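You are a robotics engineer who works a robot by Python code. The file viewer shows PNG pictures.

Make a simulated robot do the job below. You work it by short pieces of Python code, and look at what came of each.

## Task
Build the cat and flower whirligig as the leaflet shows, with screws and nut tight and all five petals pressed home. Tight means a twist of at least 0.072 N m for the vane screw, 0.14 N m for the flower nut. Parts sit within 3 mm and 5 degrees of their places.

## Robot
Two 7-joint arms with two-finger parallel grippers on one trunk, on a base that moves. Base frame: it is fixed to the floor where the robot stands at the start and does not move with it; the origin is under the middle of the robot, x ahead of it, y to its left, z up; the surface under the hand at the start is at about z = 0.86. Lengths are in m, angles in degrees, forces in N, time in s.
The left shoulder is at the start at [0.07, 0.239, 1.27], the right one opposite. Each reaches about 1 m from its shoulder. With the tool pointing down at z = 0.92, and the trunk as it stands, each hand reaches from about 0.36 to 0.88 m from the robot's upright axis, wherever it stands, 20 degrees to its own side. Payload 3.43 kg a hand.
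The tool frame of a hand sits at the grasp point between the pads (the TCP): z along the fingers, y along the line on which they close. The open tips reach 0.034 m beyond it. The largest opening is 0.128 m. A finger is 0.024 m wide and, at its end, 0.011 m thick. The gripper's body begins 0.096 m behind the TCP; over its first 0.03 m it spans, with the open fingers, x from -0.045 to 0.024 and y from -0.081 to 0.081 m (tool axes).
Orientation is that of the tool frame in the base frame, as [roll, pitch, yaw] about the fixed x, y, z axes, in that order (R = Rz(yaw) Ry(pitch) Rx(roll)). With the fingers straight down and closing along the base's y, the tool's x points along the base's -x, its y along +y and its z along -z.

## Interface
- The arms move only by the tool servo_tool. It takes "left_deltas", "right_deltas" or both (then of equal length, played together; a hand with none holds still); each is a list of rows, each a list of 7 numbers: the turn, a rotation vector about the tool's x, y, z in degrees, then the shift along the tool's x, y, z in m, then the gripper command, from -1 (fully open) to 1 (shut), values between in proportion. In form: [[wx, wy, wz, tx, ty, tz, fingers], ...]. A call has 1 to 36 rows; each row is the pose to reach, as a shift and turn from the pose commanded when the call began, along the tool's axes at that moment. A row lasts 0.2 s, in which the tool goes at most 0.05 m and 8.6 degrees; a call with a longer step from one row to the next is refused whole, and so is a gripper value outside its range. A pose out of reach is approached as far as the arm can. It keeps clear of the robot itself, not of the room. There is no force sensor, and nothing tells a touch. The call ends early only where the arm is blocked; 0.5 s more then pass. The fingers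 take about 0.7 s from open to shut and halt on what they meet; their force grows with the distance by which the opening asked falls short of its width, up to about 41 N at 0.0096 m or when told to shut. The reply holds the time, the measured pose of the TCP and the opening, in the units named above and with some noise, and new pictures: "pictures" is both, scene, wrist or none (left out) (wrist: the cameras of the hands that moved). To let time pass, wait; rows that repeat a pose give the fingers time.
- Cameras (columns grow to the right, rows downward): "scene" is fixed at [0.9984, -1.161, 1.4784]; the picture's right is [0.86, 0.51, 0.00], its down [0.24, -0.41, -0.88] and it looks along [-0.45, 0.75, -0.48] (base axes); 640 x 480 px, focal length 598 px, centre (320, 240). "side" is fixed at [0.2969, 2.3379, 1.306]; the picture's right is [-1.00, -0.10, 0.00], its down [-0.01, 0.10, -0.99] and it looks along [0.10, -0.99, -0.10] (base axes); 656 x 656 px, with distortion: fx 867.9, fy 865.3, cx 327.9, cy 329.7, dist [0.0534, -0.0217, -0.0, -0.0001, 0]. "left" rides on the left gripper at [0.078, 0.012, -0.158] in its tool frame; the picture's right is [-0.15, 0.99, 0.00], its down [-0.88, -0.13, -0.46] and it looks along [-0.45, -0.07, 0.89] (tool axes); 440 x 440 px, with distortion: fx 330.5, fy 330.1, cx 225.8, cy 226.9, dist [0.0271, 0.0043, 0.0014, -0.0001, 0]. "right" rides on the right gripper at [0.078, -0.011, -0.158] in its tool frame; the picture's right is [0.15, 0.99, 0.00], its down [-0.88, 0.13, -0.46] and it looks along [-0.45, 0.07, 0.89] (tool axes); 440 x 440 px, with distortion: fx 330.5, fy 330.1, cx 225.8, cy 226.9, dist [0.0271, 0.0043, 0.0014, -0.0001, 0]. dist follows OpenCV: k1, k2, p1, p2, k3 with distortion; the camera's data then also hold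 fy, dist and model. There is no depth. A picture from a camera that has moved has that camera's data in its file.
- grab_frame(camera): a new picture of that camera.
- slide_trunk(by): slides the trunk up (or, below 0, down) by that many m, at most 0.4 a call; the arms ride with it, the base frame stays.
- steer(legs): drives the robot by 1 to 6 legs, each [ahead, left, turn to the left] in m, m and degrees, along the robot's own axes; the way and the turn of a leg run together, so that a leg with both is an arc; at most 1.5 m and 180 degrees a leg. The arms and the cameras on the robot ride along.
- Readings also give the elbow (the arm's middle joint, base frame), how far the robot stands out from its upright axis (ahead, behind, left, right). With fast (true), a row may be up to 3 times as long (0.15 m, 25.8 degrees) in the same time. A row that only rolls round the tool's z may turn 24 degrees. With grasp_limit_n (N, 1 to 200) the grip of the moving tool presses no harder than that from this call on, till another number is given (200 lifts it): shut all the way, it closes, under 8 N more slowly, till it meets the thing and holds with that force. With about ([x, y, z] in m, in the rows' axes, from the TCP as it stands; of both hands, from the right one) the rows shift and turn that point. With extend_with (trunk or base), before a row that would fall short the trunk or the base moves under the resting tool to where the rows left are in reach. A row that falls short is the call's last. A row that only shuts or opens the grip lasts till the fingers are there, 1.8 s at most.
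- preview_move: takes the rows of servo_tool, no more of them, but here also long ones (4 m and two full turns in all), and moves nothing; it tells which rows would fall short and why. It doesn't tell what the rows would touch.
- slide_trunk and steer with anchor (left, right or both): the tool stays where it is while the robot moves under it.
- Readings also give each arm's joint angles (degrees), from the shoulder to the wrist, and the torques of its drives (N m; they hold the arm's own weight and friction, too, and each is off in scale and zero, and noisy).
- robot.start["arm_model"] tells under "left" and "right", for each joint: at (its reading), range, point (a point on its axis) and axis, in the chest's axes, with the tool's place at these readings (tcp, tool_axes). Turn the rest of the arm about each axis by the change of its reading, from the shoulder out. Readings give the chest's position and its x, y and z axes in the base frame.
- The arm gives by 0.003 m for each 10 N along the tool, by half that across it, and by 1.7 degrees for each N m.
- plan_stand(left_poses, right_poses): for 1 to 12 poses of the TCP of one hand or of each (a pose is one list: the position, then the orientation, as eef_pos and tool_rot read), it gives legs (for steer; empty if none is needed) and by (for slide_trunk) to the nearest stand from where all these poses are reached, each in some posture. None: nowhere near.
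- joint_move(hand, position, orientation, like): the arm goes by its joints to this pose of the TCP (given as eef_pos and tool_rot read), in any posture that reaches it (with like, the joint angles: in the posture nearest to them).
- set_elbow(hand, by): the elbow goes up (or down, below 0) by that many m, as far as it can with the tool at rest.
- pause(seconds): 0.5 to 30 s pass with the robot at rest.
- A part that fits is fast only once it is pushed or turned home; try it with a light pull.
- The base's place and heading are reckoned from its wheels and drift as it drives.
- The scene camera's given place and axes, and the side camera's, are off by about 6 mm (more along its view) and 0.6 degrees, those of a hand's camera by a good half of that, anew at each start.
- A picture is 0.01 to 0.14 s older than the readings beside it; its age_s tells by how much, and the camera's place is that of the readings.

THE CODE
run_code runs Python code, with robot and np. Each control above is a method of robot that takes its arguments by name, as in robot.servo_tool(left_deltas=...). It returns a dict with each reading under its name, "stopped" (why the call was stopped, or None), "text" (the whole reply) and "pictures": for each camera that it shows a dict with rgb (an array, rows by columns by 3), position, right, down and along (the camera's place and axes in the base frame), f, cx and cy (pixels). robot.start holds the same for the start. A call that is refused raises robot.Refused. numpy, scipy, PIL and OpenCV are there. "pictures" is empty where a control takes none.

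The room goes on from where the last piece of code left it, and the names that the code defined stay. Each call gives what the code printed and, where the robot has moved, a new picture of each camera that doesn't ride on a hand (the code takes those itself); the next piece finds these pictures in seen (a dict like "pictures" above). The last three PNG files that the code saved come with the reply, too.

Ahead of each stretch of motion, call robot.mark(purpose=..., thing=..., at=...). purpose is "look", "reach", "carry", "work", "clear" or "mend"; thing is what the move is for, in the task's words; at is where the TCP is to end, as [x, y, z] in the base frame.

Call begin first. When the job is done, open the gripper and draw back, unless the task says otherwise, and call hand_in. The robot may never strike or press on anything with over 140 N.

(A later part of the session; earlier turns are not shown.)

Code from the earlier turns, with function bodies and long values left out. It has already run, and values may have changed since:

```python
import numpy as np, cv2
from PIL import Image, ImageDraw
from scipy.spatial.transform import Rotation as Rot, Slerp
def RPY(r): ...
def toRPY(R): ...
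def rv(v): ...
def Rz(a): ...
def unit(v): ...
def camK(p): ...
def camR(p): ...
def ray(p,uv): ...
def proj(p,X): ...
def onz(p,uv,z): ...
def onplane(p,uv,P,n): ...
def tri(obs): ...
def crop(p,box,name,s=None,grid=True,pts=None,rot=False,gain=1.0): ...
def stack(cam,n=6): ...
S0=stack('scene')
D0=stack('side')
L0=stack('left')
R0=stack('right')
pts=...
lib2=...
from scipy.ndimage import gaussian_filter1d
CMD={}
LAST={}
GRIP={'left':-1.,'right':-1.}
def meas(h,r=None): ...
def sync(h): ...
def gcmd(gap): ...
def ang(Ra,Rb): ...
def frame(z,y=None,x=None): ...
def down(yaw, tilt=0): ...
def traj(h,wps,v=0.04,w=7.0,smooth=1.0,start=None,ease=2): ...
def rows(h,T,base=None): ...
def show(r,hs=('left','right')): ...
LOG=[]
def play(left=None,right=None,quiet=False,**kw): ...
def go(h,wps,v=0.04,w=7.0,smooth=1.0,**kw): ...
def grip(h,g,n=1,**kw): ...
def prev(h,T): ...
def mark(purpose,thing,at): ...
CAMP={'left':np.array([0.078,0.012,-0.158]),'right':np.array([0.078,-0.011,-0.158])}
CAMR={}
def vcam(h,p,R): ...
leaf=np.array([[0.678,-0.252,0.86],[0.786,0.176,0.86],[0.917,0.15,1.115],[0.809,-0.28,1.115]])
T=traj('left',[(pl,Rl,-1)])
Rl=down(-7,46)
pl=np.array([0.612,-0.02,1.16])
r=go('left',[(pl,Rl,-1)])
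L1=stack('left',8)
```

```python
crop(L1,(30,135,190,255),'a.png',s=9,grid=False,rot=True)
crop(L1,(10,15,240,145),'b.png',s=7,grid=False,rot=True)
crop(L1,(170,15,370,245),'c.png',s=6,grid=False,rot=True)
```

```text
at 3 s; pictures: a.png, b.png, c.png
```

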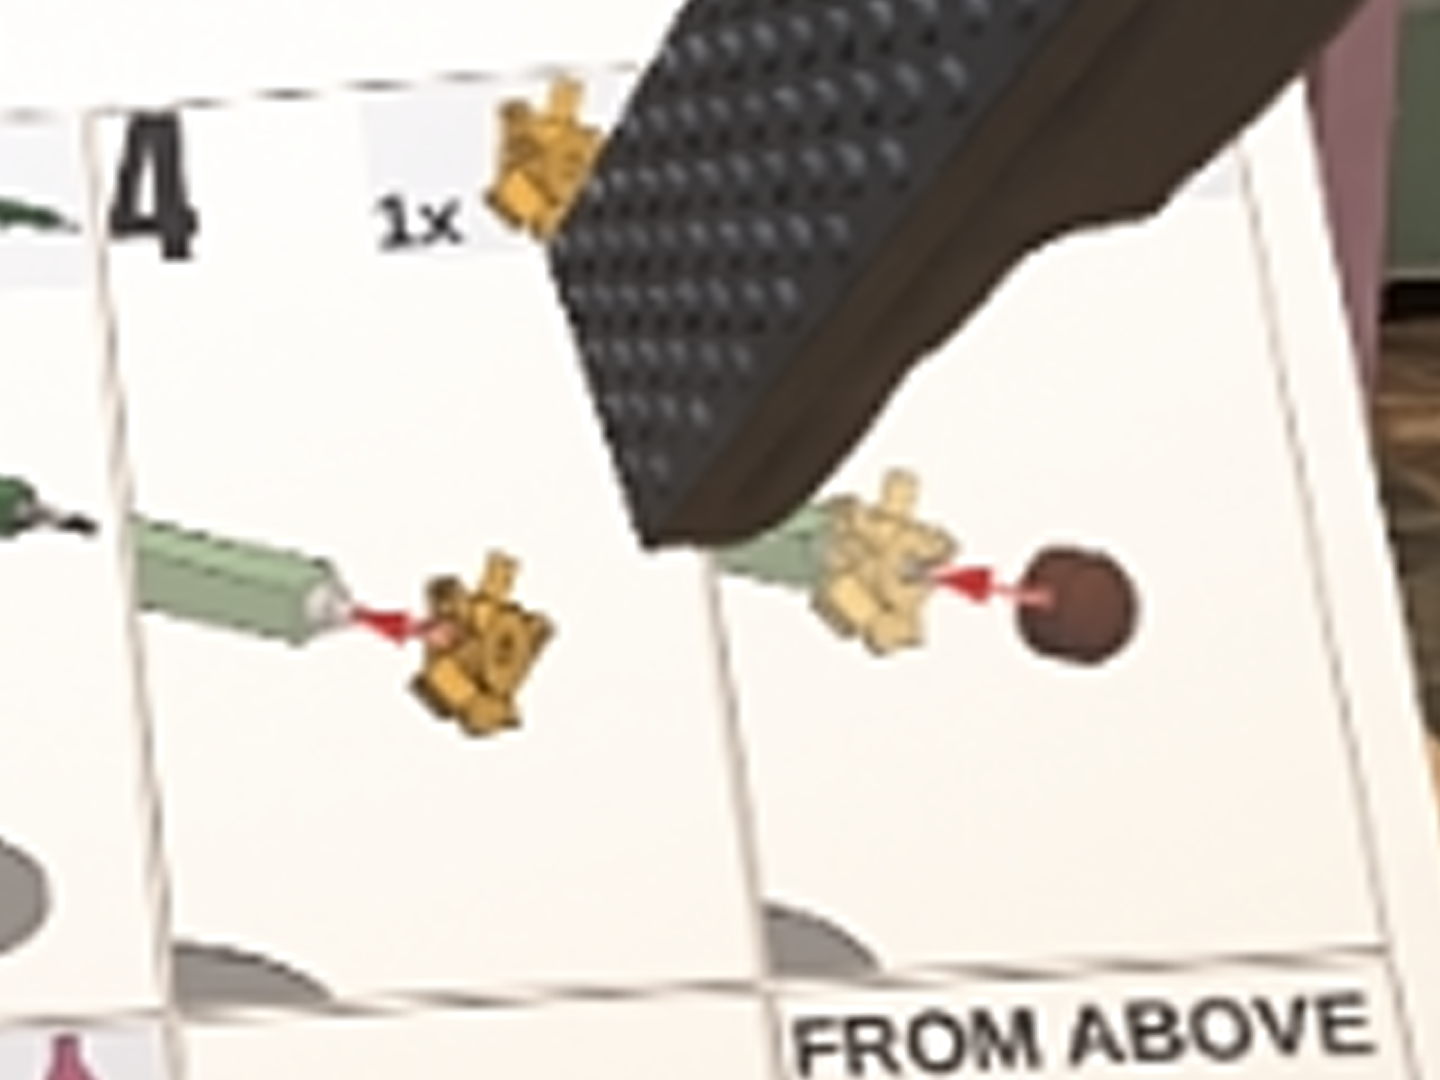

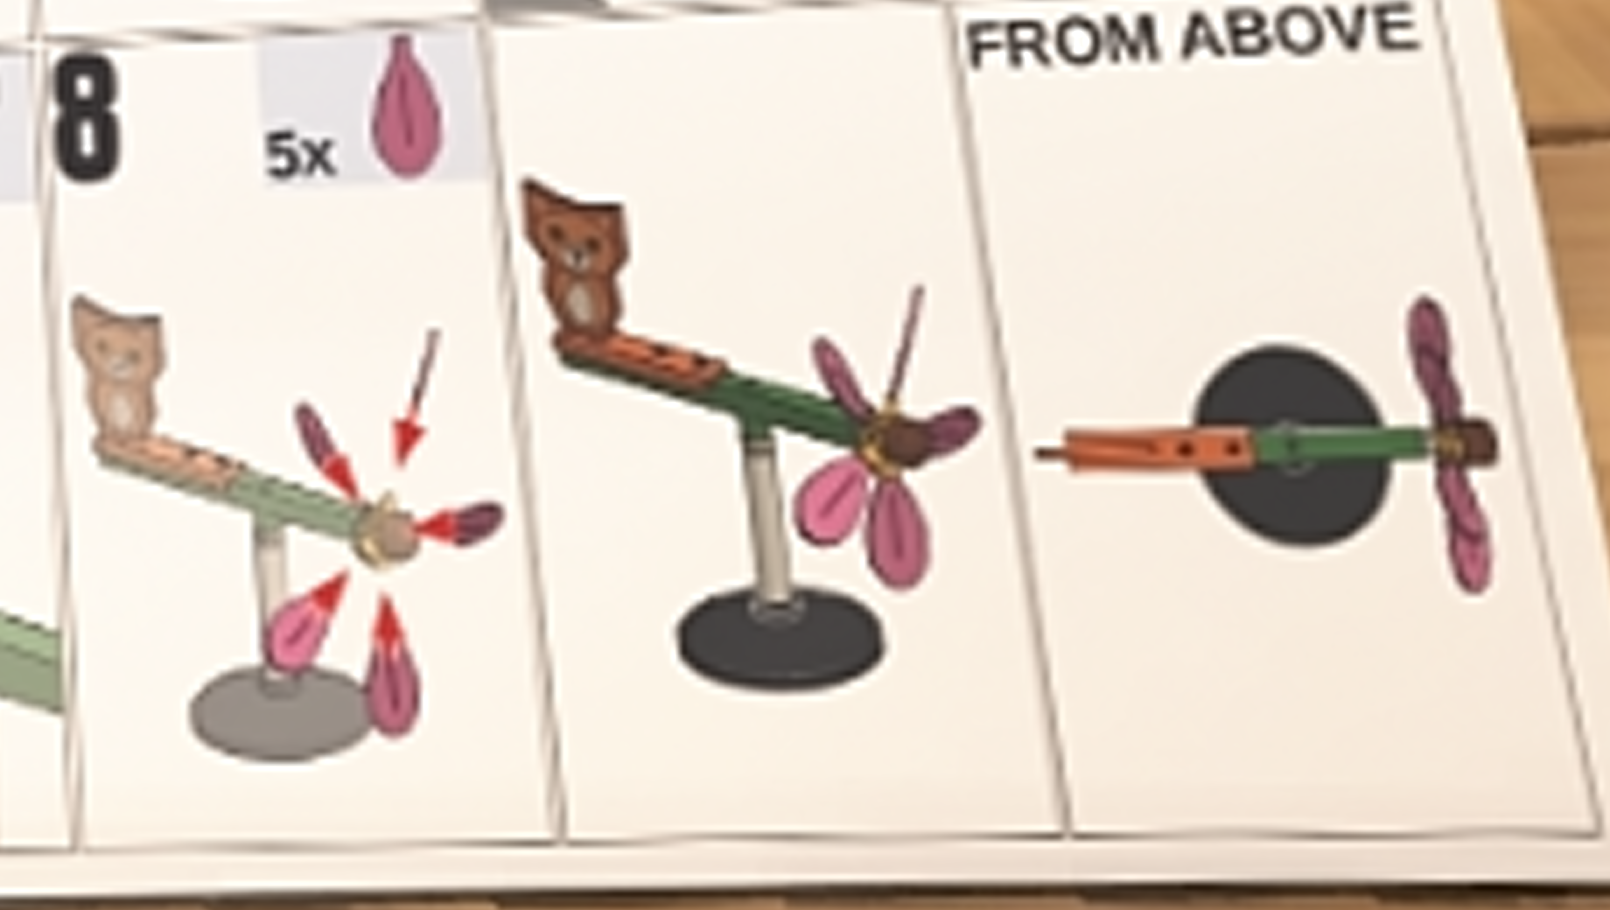

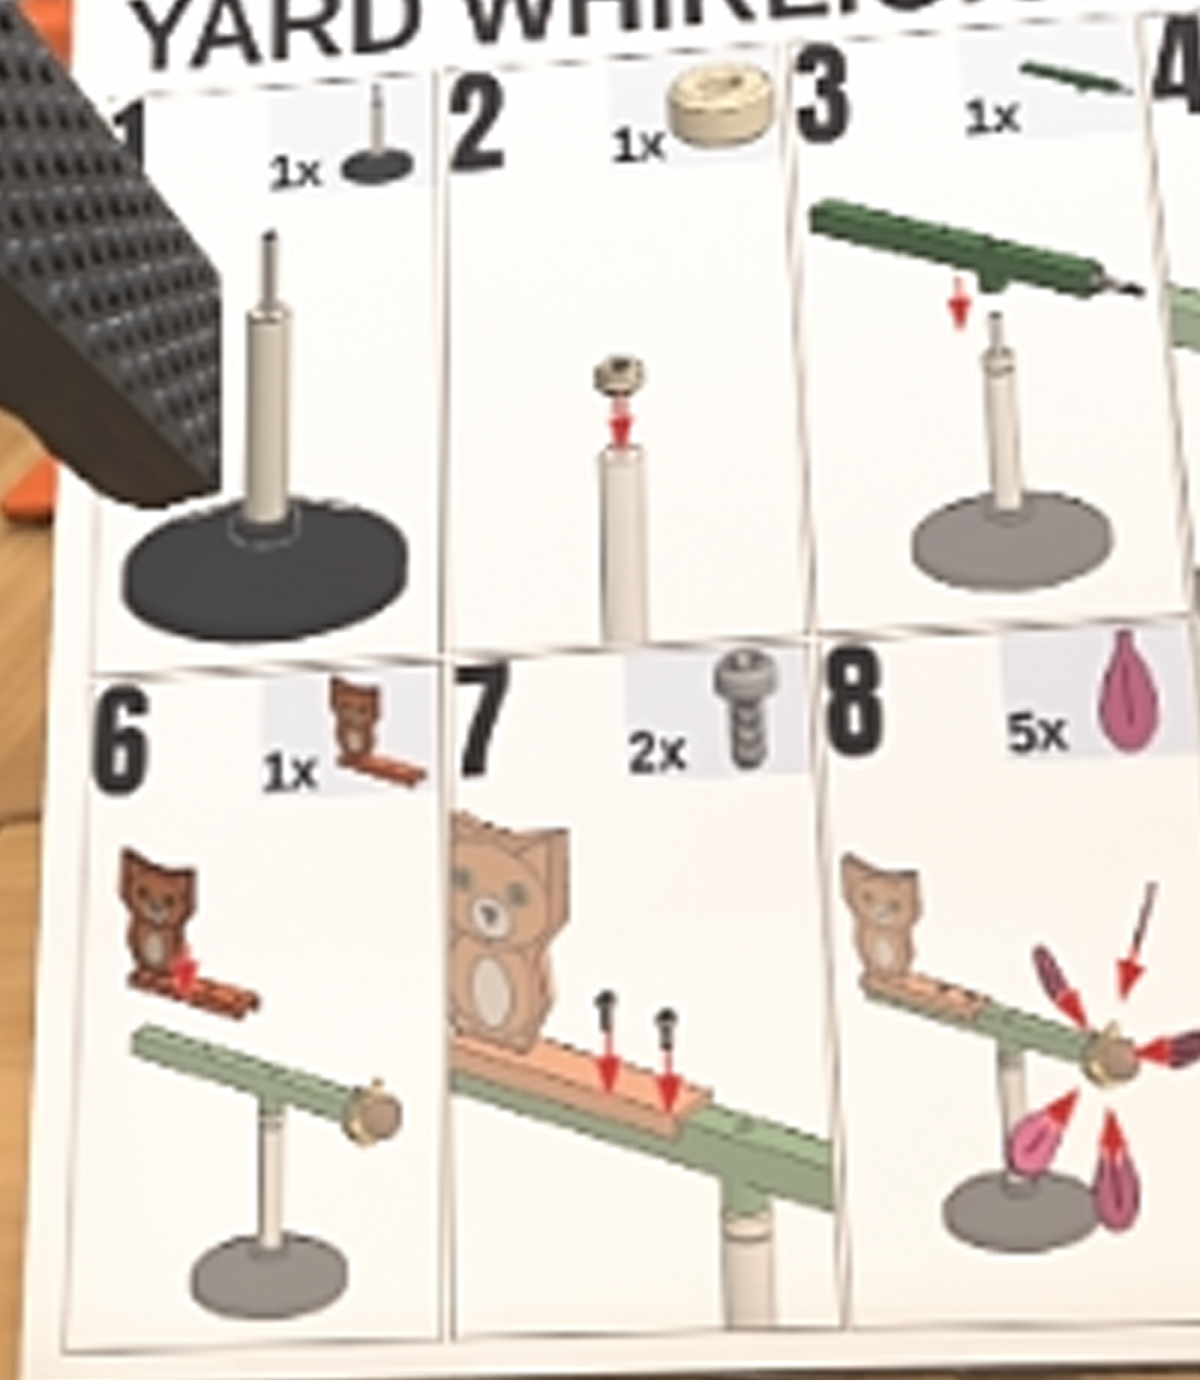

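```python
lib3=r'''
from scipy.optimize import least_squares
AM=robot.start['arm_model']
def fk(h,q,chest=None):
    m=AM[h]; R=np.eye(3); t=np.zeros(3); pts=[]
    for i in range(7):
        a=unit(m['axis'][i]); p=np.array(m['point'][i]); pts.append(R@p+t)
        Ri=rv(a*(q[i]-m['at'][i])); t=R@(p-Ri@p)+t; R=R@Ri
    P=R@np.array(m['tcp'])+t; Q=R@np.array(m['tool_axes']).T
    if chest is None: chest=(np.array(LAST['r']['chest position']),np.array(LAST['r']['chest axes']).T)
    c,C=chest
    return C@P+c,C@Q,[C@x+c for x in pts]
def ik(h,p,R,q0,chest=None,reg=2e-4,margin=2):
    lo=np.array(AM[h]['range'])[:,0]+margin; hi=np.array(AM[h]['range'])[:,1]-margin
    q0=np.clip(np.array(q0,float),lo+.1,hi-.1)
    def f(q):
        P,Q,_=fk(h,q,chest); return np.r_[(P-p)*10,Rot.from_matrix(Q@R.T).as_rotvec()*2,reg*(q-q0)]
    s=least_squares(f,q0,bounds=(lo,hi),max_nfev=60)
    return s.x,np.linalg.norm(s.fun[:3])*100,np.degrees(np.linalg.norm(s.fun[3:6])/2)
'''
open('lib3.py','w').write(lib3); exec(lib3)
print(fk('left',LAST['r']['left_joint angles'])[0],meas('left')[0])
for uv in [(82,25),(200,78),(440,200)]: print('edge',onz(R0,uv,0.865))
for uv in [(174+.5,175.3)]: pass
print('far-left corner',onz(S0,(473.5,175),0.865),onz(D0,(297.5,432),0.865))
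for uv in [(335,75),(365,84),(415,84),(440,72),(305,10)]: print('base',onz(R0,uv,0.0),onz(R0,uv,0.25))
u=unit([0.287,0.958,0]); v_=np.array([u[1],-u[0],0]); Z=np.array([0,0,1.])
piv=np.array([0.663,0.24,1.04])
a=-u
poses={'washer':([0.486,-0.373,0.90],down(-16.5)),'hub':([0.379,-0.608,0.91],down(-16.5)),'screw':([0.495,-0.673,0.91],down(-16.5)),
'pet1':([0.675,-0.732,0.96],down(73.5)),'pet5':([0.758,-0.443,0.96],down(73.5)),
'pin':(piv+[0,0,0.04],down(20)),'screw2':(piv-a*0.081+[0,0,0.05],down(40)),'driver2':(piv-a*0.081+[0,0,0.19],down(40)),
'vane':(piv-a*0.15+[0,0,0.1],down(73.5,25)),'hubon':(piv+a*0.14,frame(-a,x=-Z)),'peton':(piv+a*0.12+[0,0,0.11],down(30))}
for b in [(0,0,0),(0.10,0.0,0),(0.12,0.03,0),(0.12,0.03,10)]:
    ch=(np.array([b[0]+.005,b[1],1.27]),Rz(b[2])); print(b)
    for k,(p,R) in poses.items():
        q,e1,e2=ik('right',np.array(p),R,[70,30,40,70,-60,80,-60],ch)
        print('  ',k,np.round(q),round(e1,1),round(e2,1))
```

```text
[ 0.6064 -0.016   1.1636] [ 0.6107 -0.0182  1.1605]
edge [ 0.279  -0.6756  0.865 ]
edge [ 0.3166 -0.5218  0.865 ]
edge [ 0.4388 -0.1227  0.865 ]
far-left corner [0.582  0.3391 0.865 ] [0.559 0.405 0.865]
base [ 0.2858 -0.0782  0.    ] [ 0.286  -0.1543  0.25  ]
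base [0.2997 0.0421 0.    ] [ 0.2974 -0.0562  0.25  ]
base [0.2744 0.2259 0.    ] [0.2768 0.0938 0.25  ]
base [0.224  0.2988 0.    ] [0.2356 0.1533 0.25  ]
base [ 0.1065 -0.2408  0.    ] [ 0.1397 -0.287   0.25  ]
(0, 0, 0)
   washer [  30.   54.  -32.  118. -116.  106. -121.] 0.0 0.0
   hub [  13.   97.  -41.  110.  -93.   62. -146.] 0.0 0.0
   screw [  22.   69.  -17.   82. -110.   94. -165.] 0.0 0.0
   pet1 [83. 35. 99. 10. 86. 82. 62.] 7.3 2.4
   pet5 [ 84.  39. -91.  50.  90. -83. -62.] 0.3 0.0
   pin [  94.  -21.  -90.   39.  -87.   89. -140.] 8.2 2.8
   screw2 [  95.  -21.  -90.   43.  -87.   78. -156.] 41.4 13.7
   driver2 [ 108.  -21.  -90.   40.  -76.   83. -158.] 47.3 15.9
   vane [  98.  -21.  -94.   50.  -91.   56. -170.] 34.0 15.8
   hubon [  60.   30.  -84.   99. -156.   -6. -140.] 0.0 0.0
   peton [  87.   -7.  -64.   67. -104.  113. -140.] 0.0 0.0
(0.1, 0.0, 0)
   washer [  14.   61.  -23.  134. -115.  104. -113.] 0.0 0.0
   hub [ -32.   51.   44.  120. -116.  110. -163.] 0.0 0.0
   screw [  12.   95.  -39.   97.  -88.   63. -159.] 0.0 0.0
   pet1 [101.  26. 127.  55.  54.  64.  37.] 0.0 0.0
   pet5 [ 82.  54. -90.  81.  87. -84. -47.] 0.2 0.0
   pin [  80.  -19.  -67.   63. -111.  109. -123.] 0.0 0.0
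   screw2 [  96.  -21.  -90.   55.  -85.   84. -144.] 22.8 7.7
   driver2 [ 111.  -21.  -90.   51.  -71.   87. -147.] 27.7 9.4
   vane [  98.  -21.  -89.   57.  -89.   65. -170.] 12.5 5.6
   hubon [  45.   32.  -72.  117. -143.    9. -165.] 0.0 0.0
   peton [  86.   -3.  -67.   89.  -94.  113. -120.] 0.0 0.0
(0.12, 0.03, 0)
   washer [   4.   66.  -15.  135. -114.   99. -117.] 0.0 0.0
   hub [ -35.   50.   49.  117. -117.  110. -169.] 0.0 0.0
   screw [ -19.   66.   28.   95. -112.   98. -170.] 0.0 0.0
   pet1 [101.  31. 128.  52.  52.  65.  37.] 0.0 0.0
   pet5 [  48.   45.  -27.   83.   55. -113.  -59.] 0.0 0.0
   pin [  79.  -14.  -67.   74. -108.  111. -117.] 0.0 0.0
   screw2 [  36.  -21.  -57.  104.  162.  111. -169.] 101.2 46.6
   driver2 [ 112.  -21.  -90.   51.  -70.   92. -146.] 13.1 4.4
   vane [  97.  -18.  -86.   62.  -90.   69. -170.] 3.7 2.2
   hubon [  43.   37.  -71.  121. -143.    8. -165.] 0.0 0.0
   peton [  86.    1.  -67.   97.  -91.  113. -116.] 0.0 0.0
(0.12, 0.03, 10)
   washer [ -26.   54.   23.  139. -117.  109. -125.] 0.0 0.0
   hub [ -56.   43.   65.  118. -112.  101. -170.] 0.0 0.0
   screw [ -59.   63.   57.   96. -104.   88. -170.] 0.0 0.0
   pet1 [107.  42. 125.  58.  50.  61.  32.] 0.0 0.0
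   pet5 [101.   1. 117.  90.  78.  64.  30.] 0.0 0.0
   pin [  77.   -2.  -65.   85. -106.  113. -109.] 0.0 0.0
   screw2 [  81.  -13.  -65.   64. -111.  110. -138.] 0.0 0.0
   driver2 [  97.  -15.  -65.   55.  -97.  113. -140.] 0.0 0.0
   vane [  81.  -10.  -62.   72. -114.   90. -169.] 0.0 0.0
   hubon [  28.   44.  -55.  128. -142.   12. -169.] 0.0 0.0
   peton [  86.   13.  -66.  105.  -88.  113. -108.] 0.0 0.0
at 3 s; pictures: none, as the robot has not moved
```

```python
def ikm(h,p,R,q0,chest=None,skip7=True):
    rg=np.array(AM[h]['range']); lo=rg[:,0]; hi=rg[:,1]
    if skip7: lo=lo.copy();hi=hi.copy();lo[6]=-400;hi[6]=400
    def f(q):
        P,Q,_=fk(h,q,chest); m=np.minimum(q-lo,hi-q)
        return np.r_[(P-p)*100,Rot.from_matrix(Q@R.T).as_rotvec()*20,0.1*np.exp(-m/15),1e-4*(q-q0)]
    s=least_squares(f,np.array(q0,float),max_nfev=40); q=s.x
    return q,np.minimum(q-lo,hi-q).min(),np.linalg.norm(s.fun[:3])*10
import time; t0=time.time()
sub={k:poses[k] for k in ['washer','hub','pet1','screw2','driver2','hubon']}
for b in [(0.13,0.03,10),(0.15,0.08,0),(0.15,0.08,10),(0.16,0.12,0),(0.16,0.12,10),(0.14,0.06,20)]:
    ch=(np.array([b[0]+.005,b[1],1.27]),Rz(b[2])); print(b)
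    for k,(p,R) in sub.items():
        q,m,e=ikm('right',np.array(p),R,np.array([70,30,-70,70,-90,80,-120.]),ch)
        print('  ',k,np.round(q),round(m),round(e,1))
print(time.time()-t0)
print(robot.plan_stand(right_poses=[[*map(float,p),*map(float,toRPY(R))] for p,R in poses.values()])['text'])
```

```text
(0.13, 0.03, 10)
   washer [  46.   97.  -80.  140. -114.   65. -104.] 4 0.0
   hub [  32.  121.  -92.  118.  -86.   31. -160.] 26 0.0
   pet1 [  15.   80.  -10.   60. -101.   90. -272.] 25 0.0
   screw2 [ 100.  -10.  -97.   66.  -77.   86. -135.] 13 0.0
   driver2 [ 115.  -12. -100.   57.  -61.   91. -142.] 11 0.0
   hubon [  15.   35.  -37.  129. -117.   25. -200.] 15 0.0
(0.15, 0.08, 0)
   washer [  52.   90.  -79.  134. -110.   71. -116.] 10 0.0
   hub [  51.  112.  -90.  111.  -88.   51. -166.] 33 0.0
   pet1 [ 217.  122. -175.   56. -140.  104. -286.] -47 13.3
   screw2 [ 100.  -15.  -94.   70.  -79.   87. -136.] 8 0.0
   driver2 [ 116.  -16.  -95.   61.  -62.   91. -143.] 7 0.0
   hubon [  33.   42.  -61.  127. -111.   11. -198.] 17 0.0
(0.15, 0.08, 10)
   washer [  47.  104.  -86.  137. -112.   58. -114.] 7 0.0
   hub [  28.  121.  -95.  110.  -69.   26. -179.] 26 0.0
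   pet1 [ 197.  109. -167.   51. -125.  100. -285.] -27 2.0
   screw2 [ 103.   -3. -100.   81.  -75.   82. -129.] 20 0.0
   driver2 [ 119.   -4. -102.   73.  -58.   86. -137.] 19 0.0
   hubon [  14.   47.  -40.  133. -114.   15. -200.] 11 0.0
(0.16, 0.12, 0)
   washer [  49.   95.  -78.  131. -107.   67. -123.] 13 0.0
   hub [  51.  112.  -91.  104.  -83.   51. -175.] 35 0.0
   pet1 [ 218.  120. -175.   50. -140.   99. -291.] -48 18.4
   screw2 [ 102.   -9.  -96.   80.  -77.   84. -132.] 14 0.0
   driver2 [ 118.  -10.  -97.   72.  -60.   87. -140.] 13 0.0
   hubon [  44.   52.  -76.  129. -111.   -2. -195.] 15 0.0
(0.16, 0.12, 10)
   washer [  48.  109.  -88.  133. -109.   54. -122.] 11 0.0
   hub [  28.  120.  -97.  103.  -56.   28. -194.] 27 0.0
   pet1 [  76.   81.  -92.   33.  -78.   80. -293.] 31 0.0
   screw2 [ 105.    3. -101.   89.  -75.   80. -126.] 26 0.0
   driver2 [ 121.    1. -103.   82.  -57.   84. -134.] 24 0.0
   hubon [  20.   59.  -52.  134. -111.    1. -199.] 10 0.0
(0.14, 0.06, 20)
   washer [  43.  114.  -93.  140. -118.   47. -107.] 4 0.0
   hub [ 64.  48. -51. 217. -32.  96.  23.] -73 186.0
   pet1 [  68.   99.  -92.   54.  -73.   73. -281.] 42 0.0
   screw2 [ 105.    7. -104.   85.  -74.   80. -125.] 30 0.0
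   driver2 [ 120.    5. -107.   78.  -57.   84. -133.] 28 0.0
   hubon [  -3.   45.  -21.  137. -115.   20. -201.] 7 0.0
4.07770848274231
solution.py:74: UserWarning: Gimbal lock detected. Setting third angle to zero since it is not possible to uniquely determine all angles.
legs: [[0.15, 0.075, 0.0], [0.0, 0.0, 30.0]]
by: 0.0
at 3 s; pictures: scene, side
```

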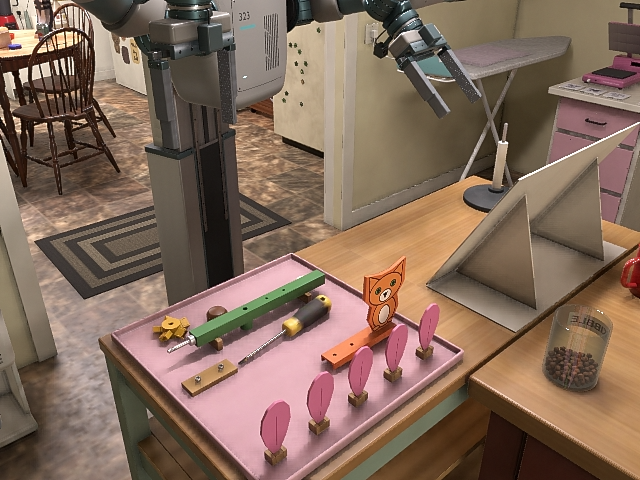

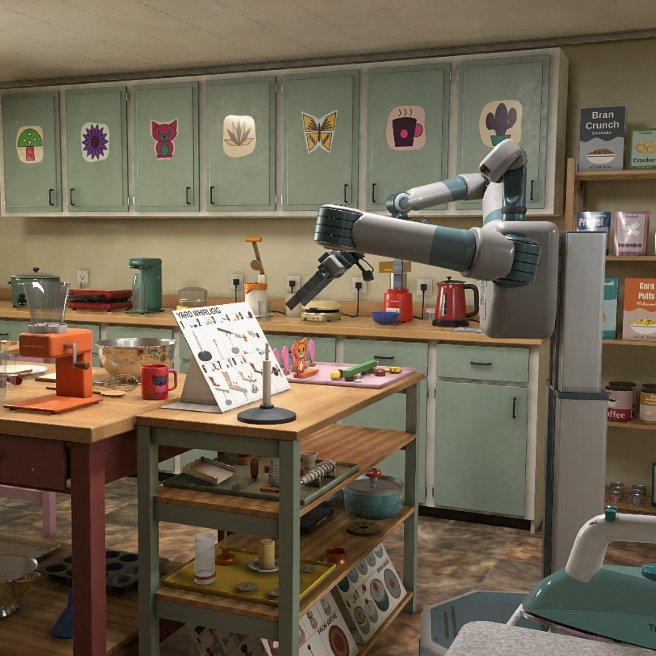

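```python
tips=np.array([[.012,-.064,.034],[-.012,-.064,.034],[.012,.064,.034],[-.012,.064,.034]])
for h in ['left','right']:
    print(h,proj(vcam(h,np.zeros(3),np.eye(3)),tips))
def side_by_side(ims,name):
    W=sum(i.width for i in ims);H=max(i.height for i in ims);o=Image.new('RGB',(W,H));x=0
    for i in ims:o.paste(i,(x,0));x+=i.width
    o.save(name)
pr=proj(vcam('right',np.zeros(3),np.eye(3)),tips); pl_=proj(vcam('left',np.zeros(3),np.eye(3)),tips)
side_by_side([crop(R0,(90,155,150,225),None,s=12,pts=pr,gain=1.5),crop(R0,(305,185,365,255),None,s=12,pts=pr,gain=1.5)],'a.png')
side_by_side([crop(L1,(90,180,150,250),None,s=12,pts=pl_,gain=1.0),crop(L1,(310,148,370,218),None,s=12,pts=pl_,gain=1.0)],'b.png')
```

```text
left [[120.6941 195.4411]
 [131.4435 229.2714]
 [328.9538 165.7409]
 [329.202  202.5614]]
right [[121.2573 165.9181]
 [121.2068 202.7518]
 [329.7393 194.995 ]
 [319.165  228.8865]]
at 3 s; pictures: a.png, b.png
```

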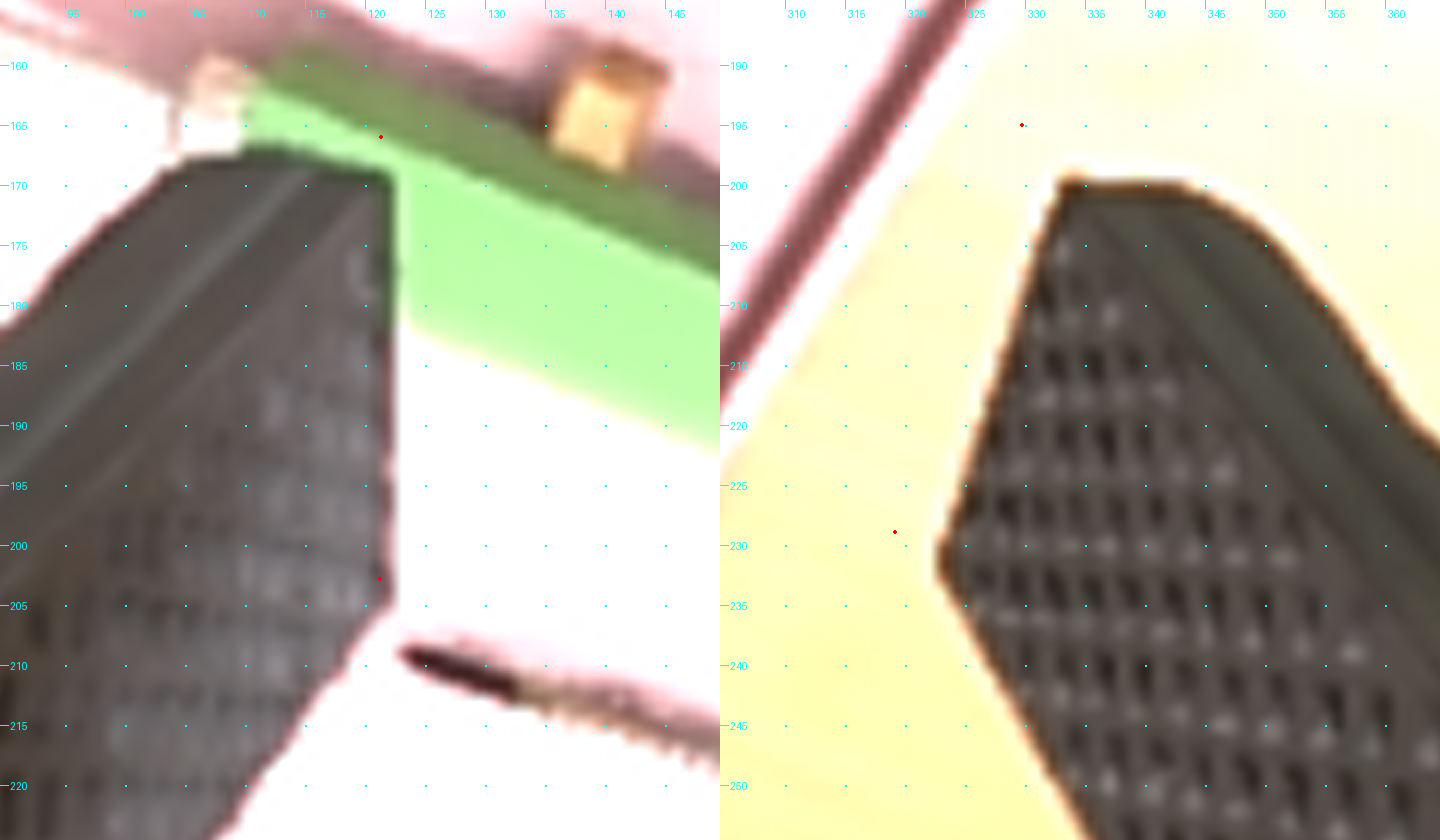

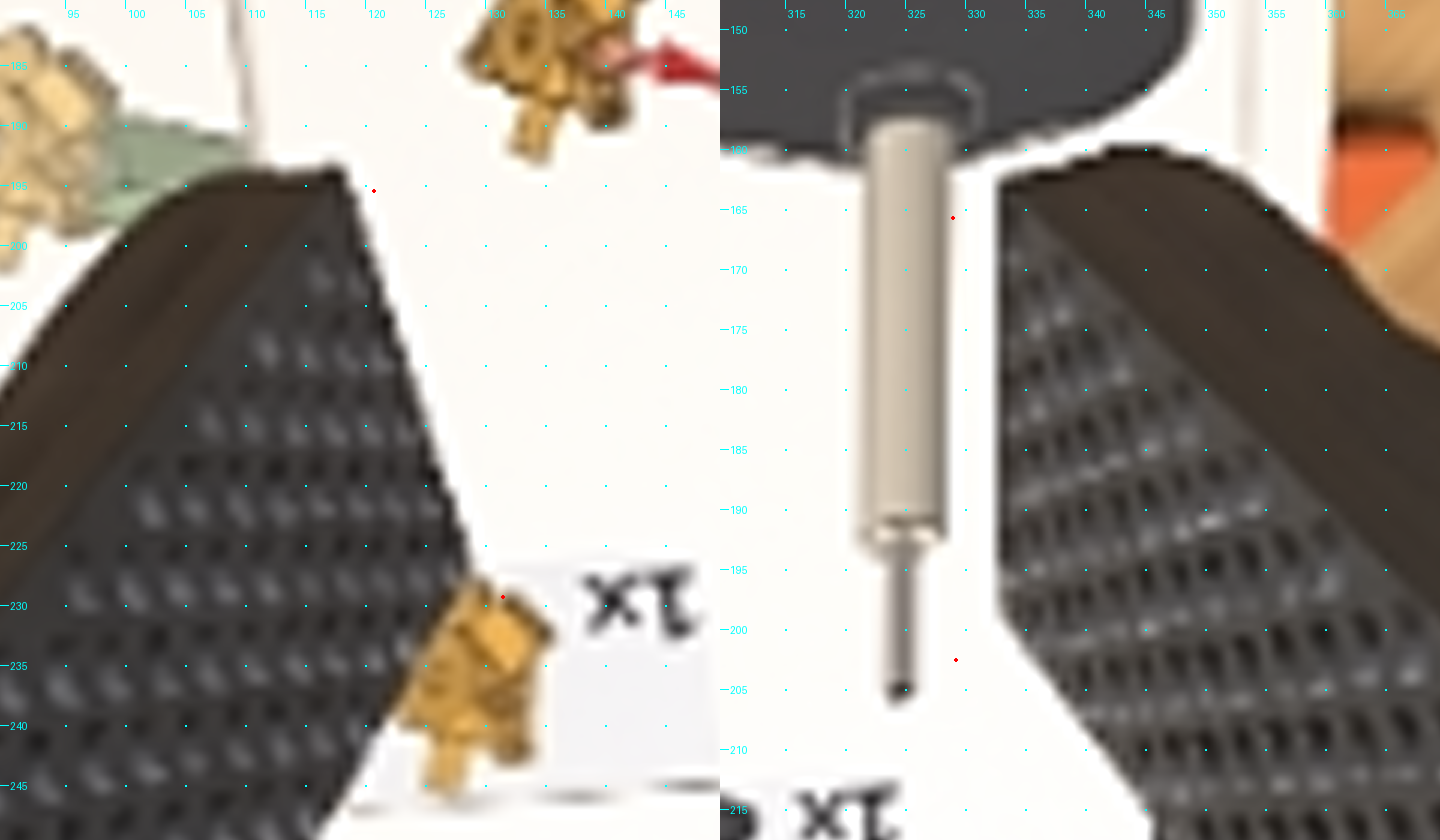

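```python
tp,tR=meas('left'); print(tR.T@(L1['position']-tp)); print(Rot.from_matrix(tR.T@camR(L1)@CAMR['left'].T).as_rotvec(degrees=True))
tp,tR=CMD['left']; print(tR.T@(L1['position']-tp)); print(Rot.from_matrix(tR.T@camR(L1)@CAMR['left'].T).as_rotvec(degrees=True))
for i in range(3): print(robot.grab_frame(camera='left')['pictures']['left']['position'])
r=robot.preview_move(left_deltas=[[0,0,0,0,0,0,-1]]); print({k:v for k,v in r.items() if k!='pictures'})
FOBS={'right':np.array([(122.4,169.2),(122.4,204.5),(333.0,199.3),(322.6,231.2)]),'left':np.array([(118.2,193.4),(129,227),(332.7,162.3),(332.7,198.3)])}
def hcam(h,x):
    C=rv(x[3:6])@CAMR[h]; return dict(position=CAMP[h]+x[:3]/1000,right=C[:,0],down=C[:,1],along=C[:,2],f=330.5,fy=330.1,cx=225.8,cy=226.9,dist=L0['dist'])
COR={}
for h in FOBS:
    def f(x):
        t=tips.copy(); t[:,0]*=x[6]
        return np.r_[(proj(hcam(h,x),t)-FOBS[h]).ravel()/0.4,x[:3]/2.5,x[3:6]/0.3,(x[6]-1)/.1]
    s=least_squares(f,np.r_[np.zeros(6),1]); print(h,s.x,s.fun[:8]*.4); COR[h]=s.x[:6]
```

```text
[ 0.0775  0.0109 -0.1601]
[ 0.0653  0.0747 -0.0773]
[ 0.0779  0.0125 -0.1616]
[ 0.1497  0.1741 -0.2861]
[0.4444 0.0132 1.2162]
[0.4444 0.0132 1.2162]
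[0.4444 0.0132 1.2162]
{'stopped': None, 'text': 'every row is in reach', 'every row is in reach': ''}
right [ 0.3077 -1.2475  2.8593  0.1175  0.0473 -0.1109  0.9449] [ 0.1173  0.1531 -0.0794 -0.0873 -0.0676 -0.2153  0.0051  0.12  ]
left [-3.5419 -0.9355  4.7623 -0.0836 -0.0839  0.1448  0.9536] [ 0.0743  0.1062  0.0554 -0.2202 -0.1289 -0.1101  0.0014  0.2363]
at 3 s; pictures: scene, side
```

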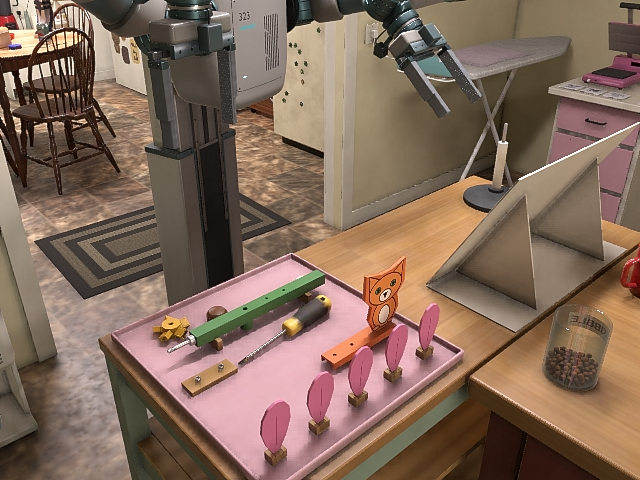

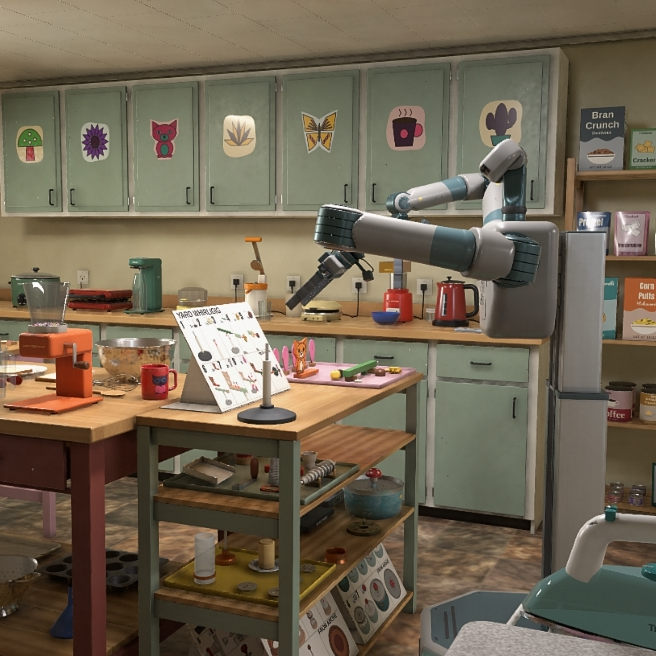

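```python
mark('reach','washer',[0.567,-0.326,1.2])
r=robot.steer(legs=[[0.132,0.074,10]]); LAST['r']=r; print(r['text'])
sync('left');sync('right')
R1=stack('right');L2=stack('left')
side_by_side([crop(R1,(0,0,440,330),None,s=2),crop(L2,(0,0,440,330),None,s=2)],'a.png')
```

```text
t: 5.5
left_eef_pos: [0.7253, 0.1708, 1.1603]
left_tool_rot: [-180.0, 46.1, -177.2]
left_finger_gap: 0.1282
left_joint angles: [100.4, 18.0, -91.9, 121.4, -126.8, 91.3, -83.1]
left_joint torques: [29.06, 0.61, 11.09, -1.73, -0.78, 0.03, 0.27]
left_elbow: [0.536, 0.5044, 1.3437]
right_eef_pos: [0.5633, -0.3281, 1.2018]
right_tool_rot: [179.9, -0.2, -170.2]
right_finger_gap: 0.128
right_joint angles: [12.5, 123.6, -8.5, 126.2, -59.5, 75.8, -154.0]
right_joint torques: [6.01, 19.6, 8.42, -3.92, -0.15, 0.04, 0.14]
right_elbow: [0.2755, -0.4962, 1.5038]
trunk travel left (down, up): [-0.75, 0.19]
robot x, y, heading: [0.1191, 0.0838, 10.0]
stands out: [0.651, 0.299, 0.403, 0.688]
chest position: [0.1257, 0.0824, 1.2697]
chest axes: [[0.9852, 0.1716, -0.003], [-0.1716, 0.9852, 0.0018], [0.0033, -0.0013, 1.0]]
at 6 s; pictures: scene, side, a.png
```

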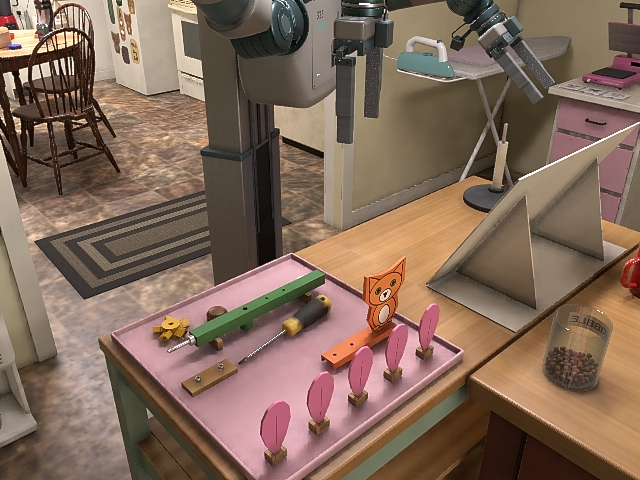

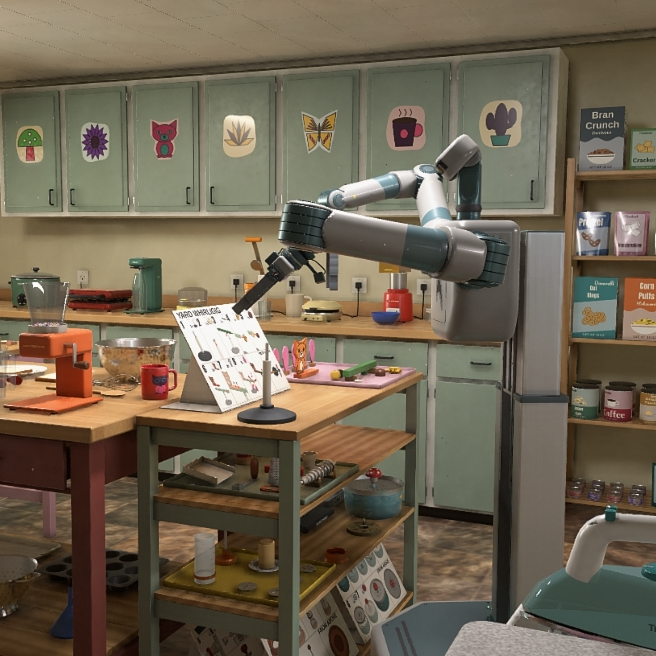

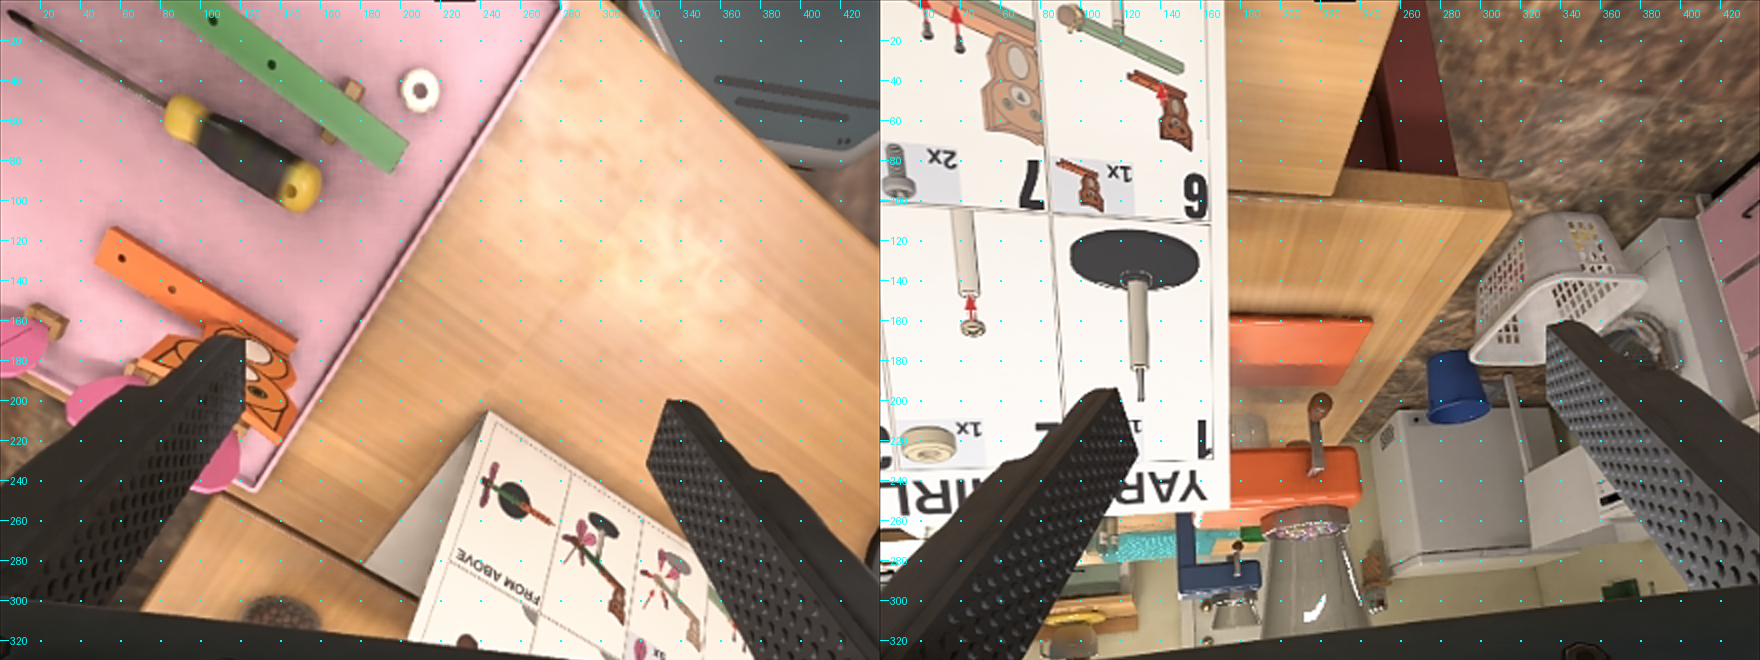

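```python
lib4=r'''
def toolof(p,h):
    R=camR(p)@CAMR[h].T; return np.array(p['position'])-R@CAMP[h],R
def fixcam(p,h):
    """picture with the corrected camera pose; keeps the raw one and the tool pose"""
    raw=p.get('raw',p); tp,tR=toolof(raw,h); x=COR[h]; C=tR@rv(x[3:6])@CAMR[h]
    q=dict(p); q.update(raw={k:raw[k] for k in ['position','right','down','along']},position=tp+tR@(CAMP[h]+x[:3]/1000),right=C[:,0],down=C[:,1],along=C[:,2],tp=tp,tR=tR,hand=h); return q
MOUNT={'left':[],'right':[]}
def shot(h,n=5):
    p=fixcam(stack(h,n),h); tp,tR=meas(h); MOUNT[h].append((tp,tR,p['raw'])); 
    e=p['tp']-CMD[h][0]; print(h,'tool by camera',p['tp'],'minus cmd mm',np.round(e*1000,1),'deg',np.round(Rot.from_matrix(p['tR']@CMD[h][1].T).as_rotvec(degrees=True),2))
    return p
def ccam(h,p,R):
    x=COR[h]; C=R@rv(x[3:6])@CAMR[h]; return dict(position=p+R@(CAMP[h]+x[:3]/1000),right=C[:,0],down=C[:,1],along=C[:,2],f=330.5,fy=330.1,cx=225.8,cy=226.9,dist=L0['dist'])
def resync(h,p): CMD[h]=(p['tp'].copy(),p['tR'].copy())
def sbs(ims,name):
    W=sum(i.width for i in ims);H=max(i.height for i in ims);o=Image.new('RGB',(W,H));x=0
    for i in ims:o.paste(i,(x,0));x+=i.width
    o.save(name)
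def circ(c,n,r,k=24):
    F=frame(n,y=[0.3,0.9,0.1] if abs(unit(n)[1])<0.8 else [1,0,0.1]); t=np.linspace(0,2*np.pi,k,endpoint=False)
    return np.array(c)+r*(np.outer(np.cos(t),F[:,0])+np.outer(np.sin(t),F[:,1]))
'''
open('lib4.py','w').write(lib4); exec(lib4)
R0=fixcam(R0,'right');R1=shot('right');L2=shot('left');L0=fixcam(L0,'left');L1=fixcam(L1,'left')
resync('right',R1);resync('left',L2)
for k,(a0,a1) in dict(washer=((280,207.6),(209.7,45.2)),h2=((225.7,217),(135.7,32.2)),v1=((167.8,280.8),(60.7,129)),v2=((187.5,288),(86,144.5)),sd=((234,252.3),(148.3,95.3))).items():
    print(k,*tri([(R0,a0),(R1,a1)]))
wash=onz(R1,(209.7,45.2),0.877);print(wash)
a=-u; dL=unit(np.cos(np.radians(35))*v_+np.sin(np.radians(35))*a); RL=frame(dL,y=-Z); print(RL)
hold=np.array([0.663,0.24,1.037])+0.05*a
TL=traj('left',[(np.array([0.60,0.26,1.17]),Rot.from_matrix(CMD['left'][1]@Rot.from_rotvec(0.55*Rot.from_matrix(CMD['left'][1].T@RL).as_rotvec()).as_matrix()).as_matrix(),None),(hold-0.14*dL,RL,gcmd(0.07))])
print(len(TL)); prev('left',TL)
q=np.array(LAST['r']['left_joint angles'])
for p,R,g in TL[::3]+[TL[-1]]:
    q,e1,e2=ik('left',p,R,q); print(np.round(p,3),np.round(q),round(e1,1),np.round(fk('left',q)[2][3],2))
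TR=traj('right',[(np.r_[wash[:2],0.975],down(-16.5),gcmd(0.045))]); prev('right',TR)
```

```text
right tool by camera [ 0.5626 -0.3264  1.2003] minus cmd mm [-0.7  1.7 -1.5] deg [-0.04 -0.02  0.13]
left tool by camera [0.7252 0.1702 1.1614] minus cmd mm [-0.1 -0.6  1.1] deg [-0.08  0.1   0.09]
washer [ 0.4809 -0.3765  0.8773] [[0.5, -0.2], [-0.6, 0.2]]
h2 [ 0.4964 -0.4608  0.9058] [[0.6, -0.3], [-0.8, 0.2]]
v1 [ 0.6432 -0.541   0.8844] [[0.3, -0.2], [-0.5, 0.2]]
v2 [ 0.6536 -0.5056  0.8844] [[0.3, -0.2], [-0.5, 0.2]]
sd [ 0.5614 -0.436   0.8949] [[1.4, -0.7], [-1.9, 0.6]]
[ 0.4805 -0.3759  0.877 ]
[[-0.7845 -0.      0.6201]
 [-0.6201  0.     -0.7845]
 [ 0.     -1.      0.    ]]
16
left hand would fall short: row 8, 9, 10, 11 (row 8: joint 4 at its end (1 is at the shoulder); short by 0.01 m and 3.0 degrees; another posture of the arm reaches the last pose; with extend_with the robot looks for a place from which the rows are in reach)
[0.724 0.171 1.161] [ 100.   18.  -92.  121. -127.   91.  -83.] 0.0 [0.54 0.5  1.34]
[0.681 0.202 1.164] [  95.   30.  -86.  132. -128.   82.  -77.] 0.0 [0.49 0.58 1.31]
[0.629 0.239 1.168] [  87.   47.  -79.  142. -129.   64.  -71.] 1.5 [0.41 0.67 1.26]
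[0.591 0.27  1.139] [  74.   63.  -80.  142. -134.   32.  -70.] 9.4 [0.3  0.73 1.22]
[0.572 0.291 1.071] [  34.   67.  -59.  137. -150.    9.  -66.] 0.0 [0.21 0.73 1.12]
[0.562 0.302 1.037] [  23.   66.  -55.  131. -149.   -6.  -68.] 0.0 [0.18 0.72 1.09]
[0.562 0.302 1.037] [  23.   66.  -55.  131. -149.   -6.  -68.] 0.0 [0.18 0.72 1.09]
every row is in reach
at 6 s; pictures: scene, side
```

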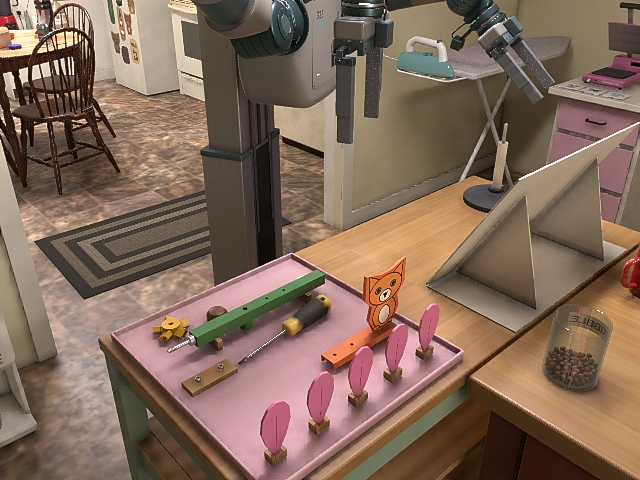

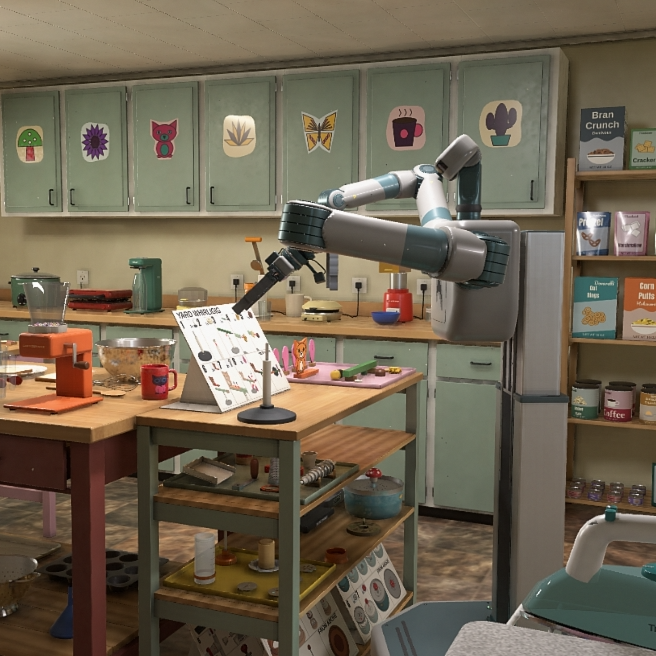

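```python
lib5=r'''
def boxpts(lo,hi,st=0.008):
    ax=[np.linspace(l,h,max(2,int((h-l)/st)+1)) for l,h in zip(lo,hi)]
    return np.stack(np.meshgrid(*ax,indexing='ij'),-1).reshape(-1,3)
def handboxes(g):
    w=(1-g)*0.032
    return {'f1':([-.012,w,-0.0],[.012,w+.013,.034]),'f2':([-.012,-w-.013,0],[.012,-w,.034]),
      'f1b':([-.014,w,-.096],[.014,w+.02,0]),'f2b':([-.014,-w-.02,-.096],[.014,-w,0]),
      'body':([-.045,-.081,-.126],[.024,.081,-.096]),'body2':([-.05,-.06,-.27],[.05,.06,-.126]),'cam':([.03,-.035,-.20],[.105,.035,-.14])}
def clear(T,P):
    best=(9,None,None)
    for i,(p,R,g) in enumerate(T):
        X=(P-p)@R
        for k,(lo,hi) in handboxes(g).items():
            d=np.linalg.norm(np.maximum(0,np.maximum(np.array(lo)-X,X-np.array(hi))),axis=1).min()
            if d<best[0]: best=(round(d,4),i,k)
    return best
def handpts(p,R,g): return np.vstack([boxpts(lo,hi,0.012) for lo,hi in handboxes(g).values()])@R.T+p
def Rmix(Ra,Rb,t): return Ra@Rot.from_rotvec(t*Rot.from_matrix(Ra.T@Rb).as_rotvec()).as_matrix()
def qpath(h,T,step=3):
    q=np.array(LAST['r'][h+'_joint angles'])
    for p,R,g in T[step-1::step]+[T[-1]]:
        q,e1,e2=ik(h,p,R,q); print(np.round(p,3),np.round(q),round(e1,1),np.round(fk(h,q)[2][3],2))
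'''
open('lib5.py','w').write(lib5); exec(lib5)
standP=np.array([[0.661,0.238,z] for z in np.arange(0.87,1.051,0.005)])
leafP=np.array([leaf[0]+(leaf[1]-leaf[0])*s+(leaf[3]-leaf[0])*t for s in np.linspace(0,1,30) for t in np.linspace(0,1,20)])
TL=traj('left',[(np.array([0.635,0.30,1.15]),Rmix(CMD['left'][1],RL,0.7),None),(hold-0.14*dL,RL,gcmd(0.07))])
print(clear(TL,standP),clear(TL,leafP)); pv=prev('left',TL)
if 'every row' in pv['text'] and clear(TL,standP)[0]>0.03:
    mark('reach','washer',np.r_[wash[:2],0.975])
    r=play(left=TL,right=TR)
    R2=shot('right');L3=shot('left')
    sbs([crop(R2,(0,0,440,330),None,s=2),crop(L3,(0,0,440,330),None,s=2)],'a.png')
```

```text
(np.float64(0.0599), 7, 'f1') (np.float64(0.1379), 0, 'f2')
every row is in reach
left t 10.6 [0.5625 0.3028 1.0342] [ -89.9    0.  -141.7] gap 0.0703 err mm [ 0.7  0.9 -2.8] deg [-0.08 -0.06 -0.02]
   q [23.2, 66.0, -56.0, 130.9, -146.7, -7.2, -70.3] tau [14.33, 13.63, 9.37, 5.42, 0.19, -0.99, 0.35] elb [0.1799, 0.7227, 1.0925]
right t 10.6 [ 0.4787 -0.376   0.976 ] [179.8  -0.2 163.6] gap 0.0455 err mm [-1.8 -0.1  1. ] deg [0.25 0.14 0.1 ]
   q [15.4, 116.4, -50.8, 138.1, -96.4, 49.0, -118.6] tau [4.04, 20.2, 6.23, 1.1, -0.31, 0.02, 0.12] elb [0.2755, -0.5333, 1.4341]
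right tool by camera [ 0.4778 -0.3767  0.9768] minus cmd mm [-2.7 -0.9  1.8] deg [0.23 0.04 0.26]
left tool by camera [0.5626 0.3018 1.0351] minus cmd mm [ 0.8 -0.1 -1.9] deg [-0.07  0.01 -0.11]
at 11 s; pictures: scene, side, a.png
```

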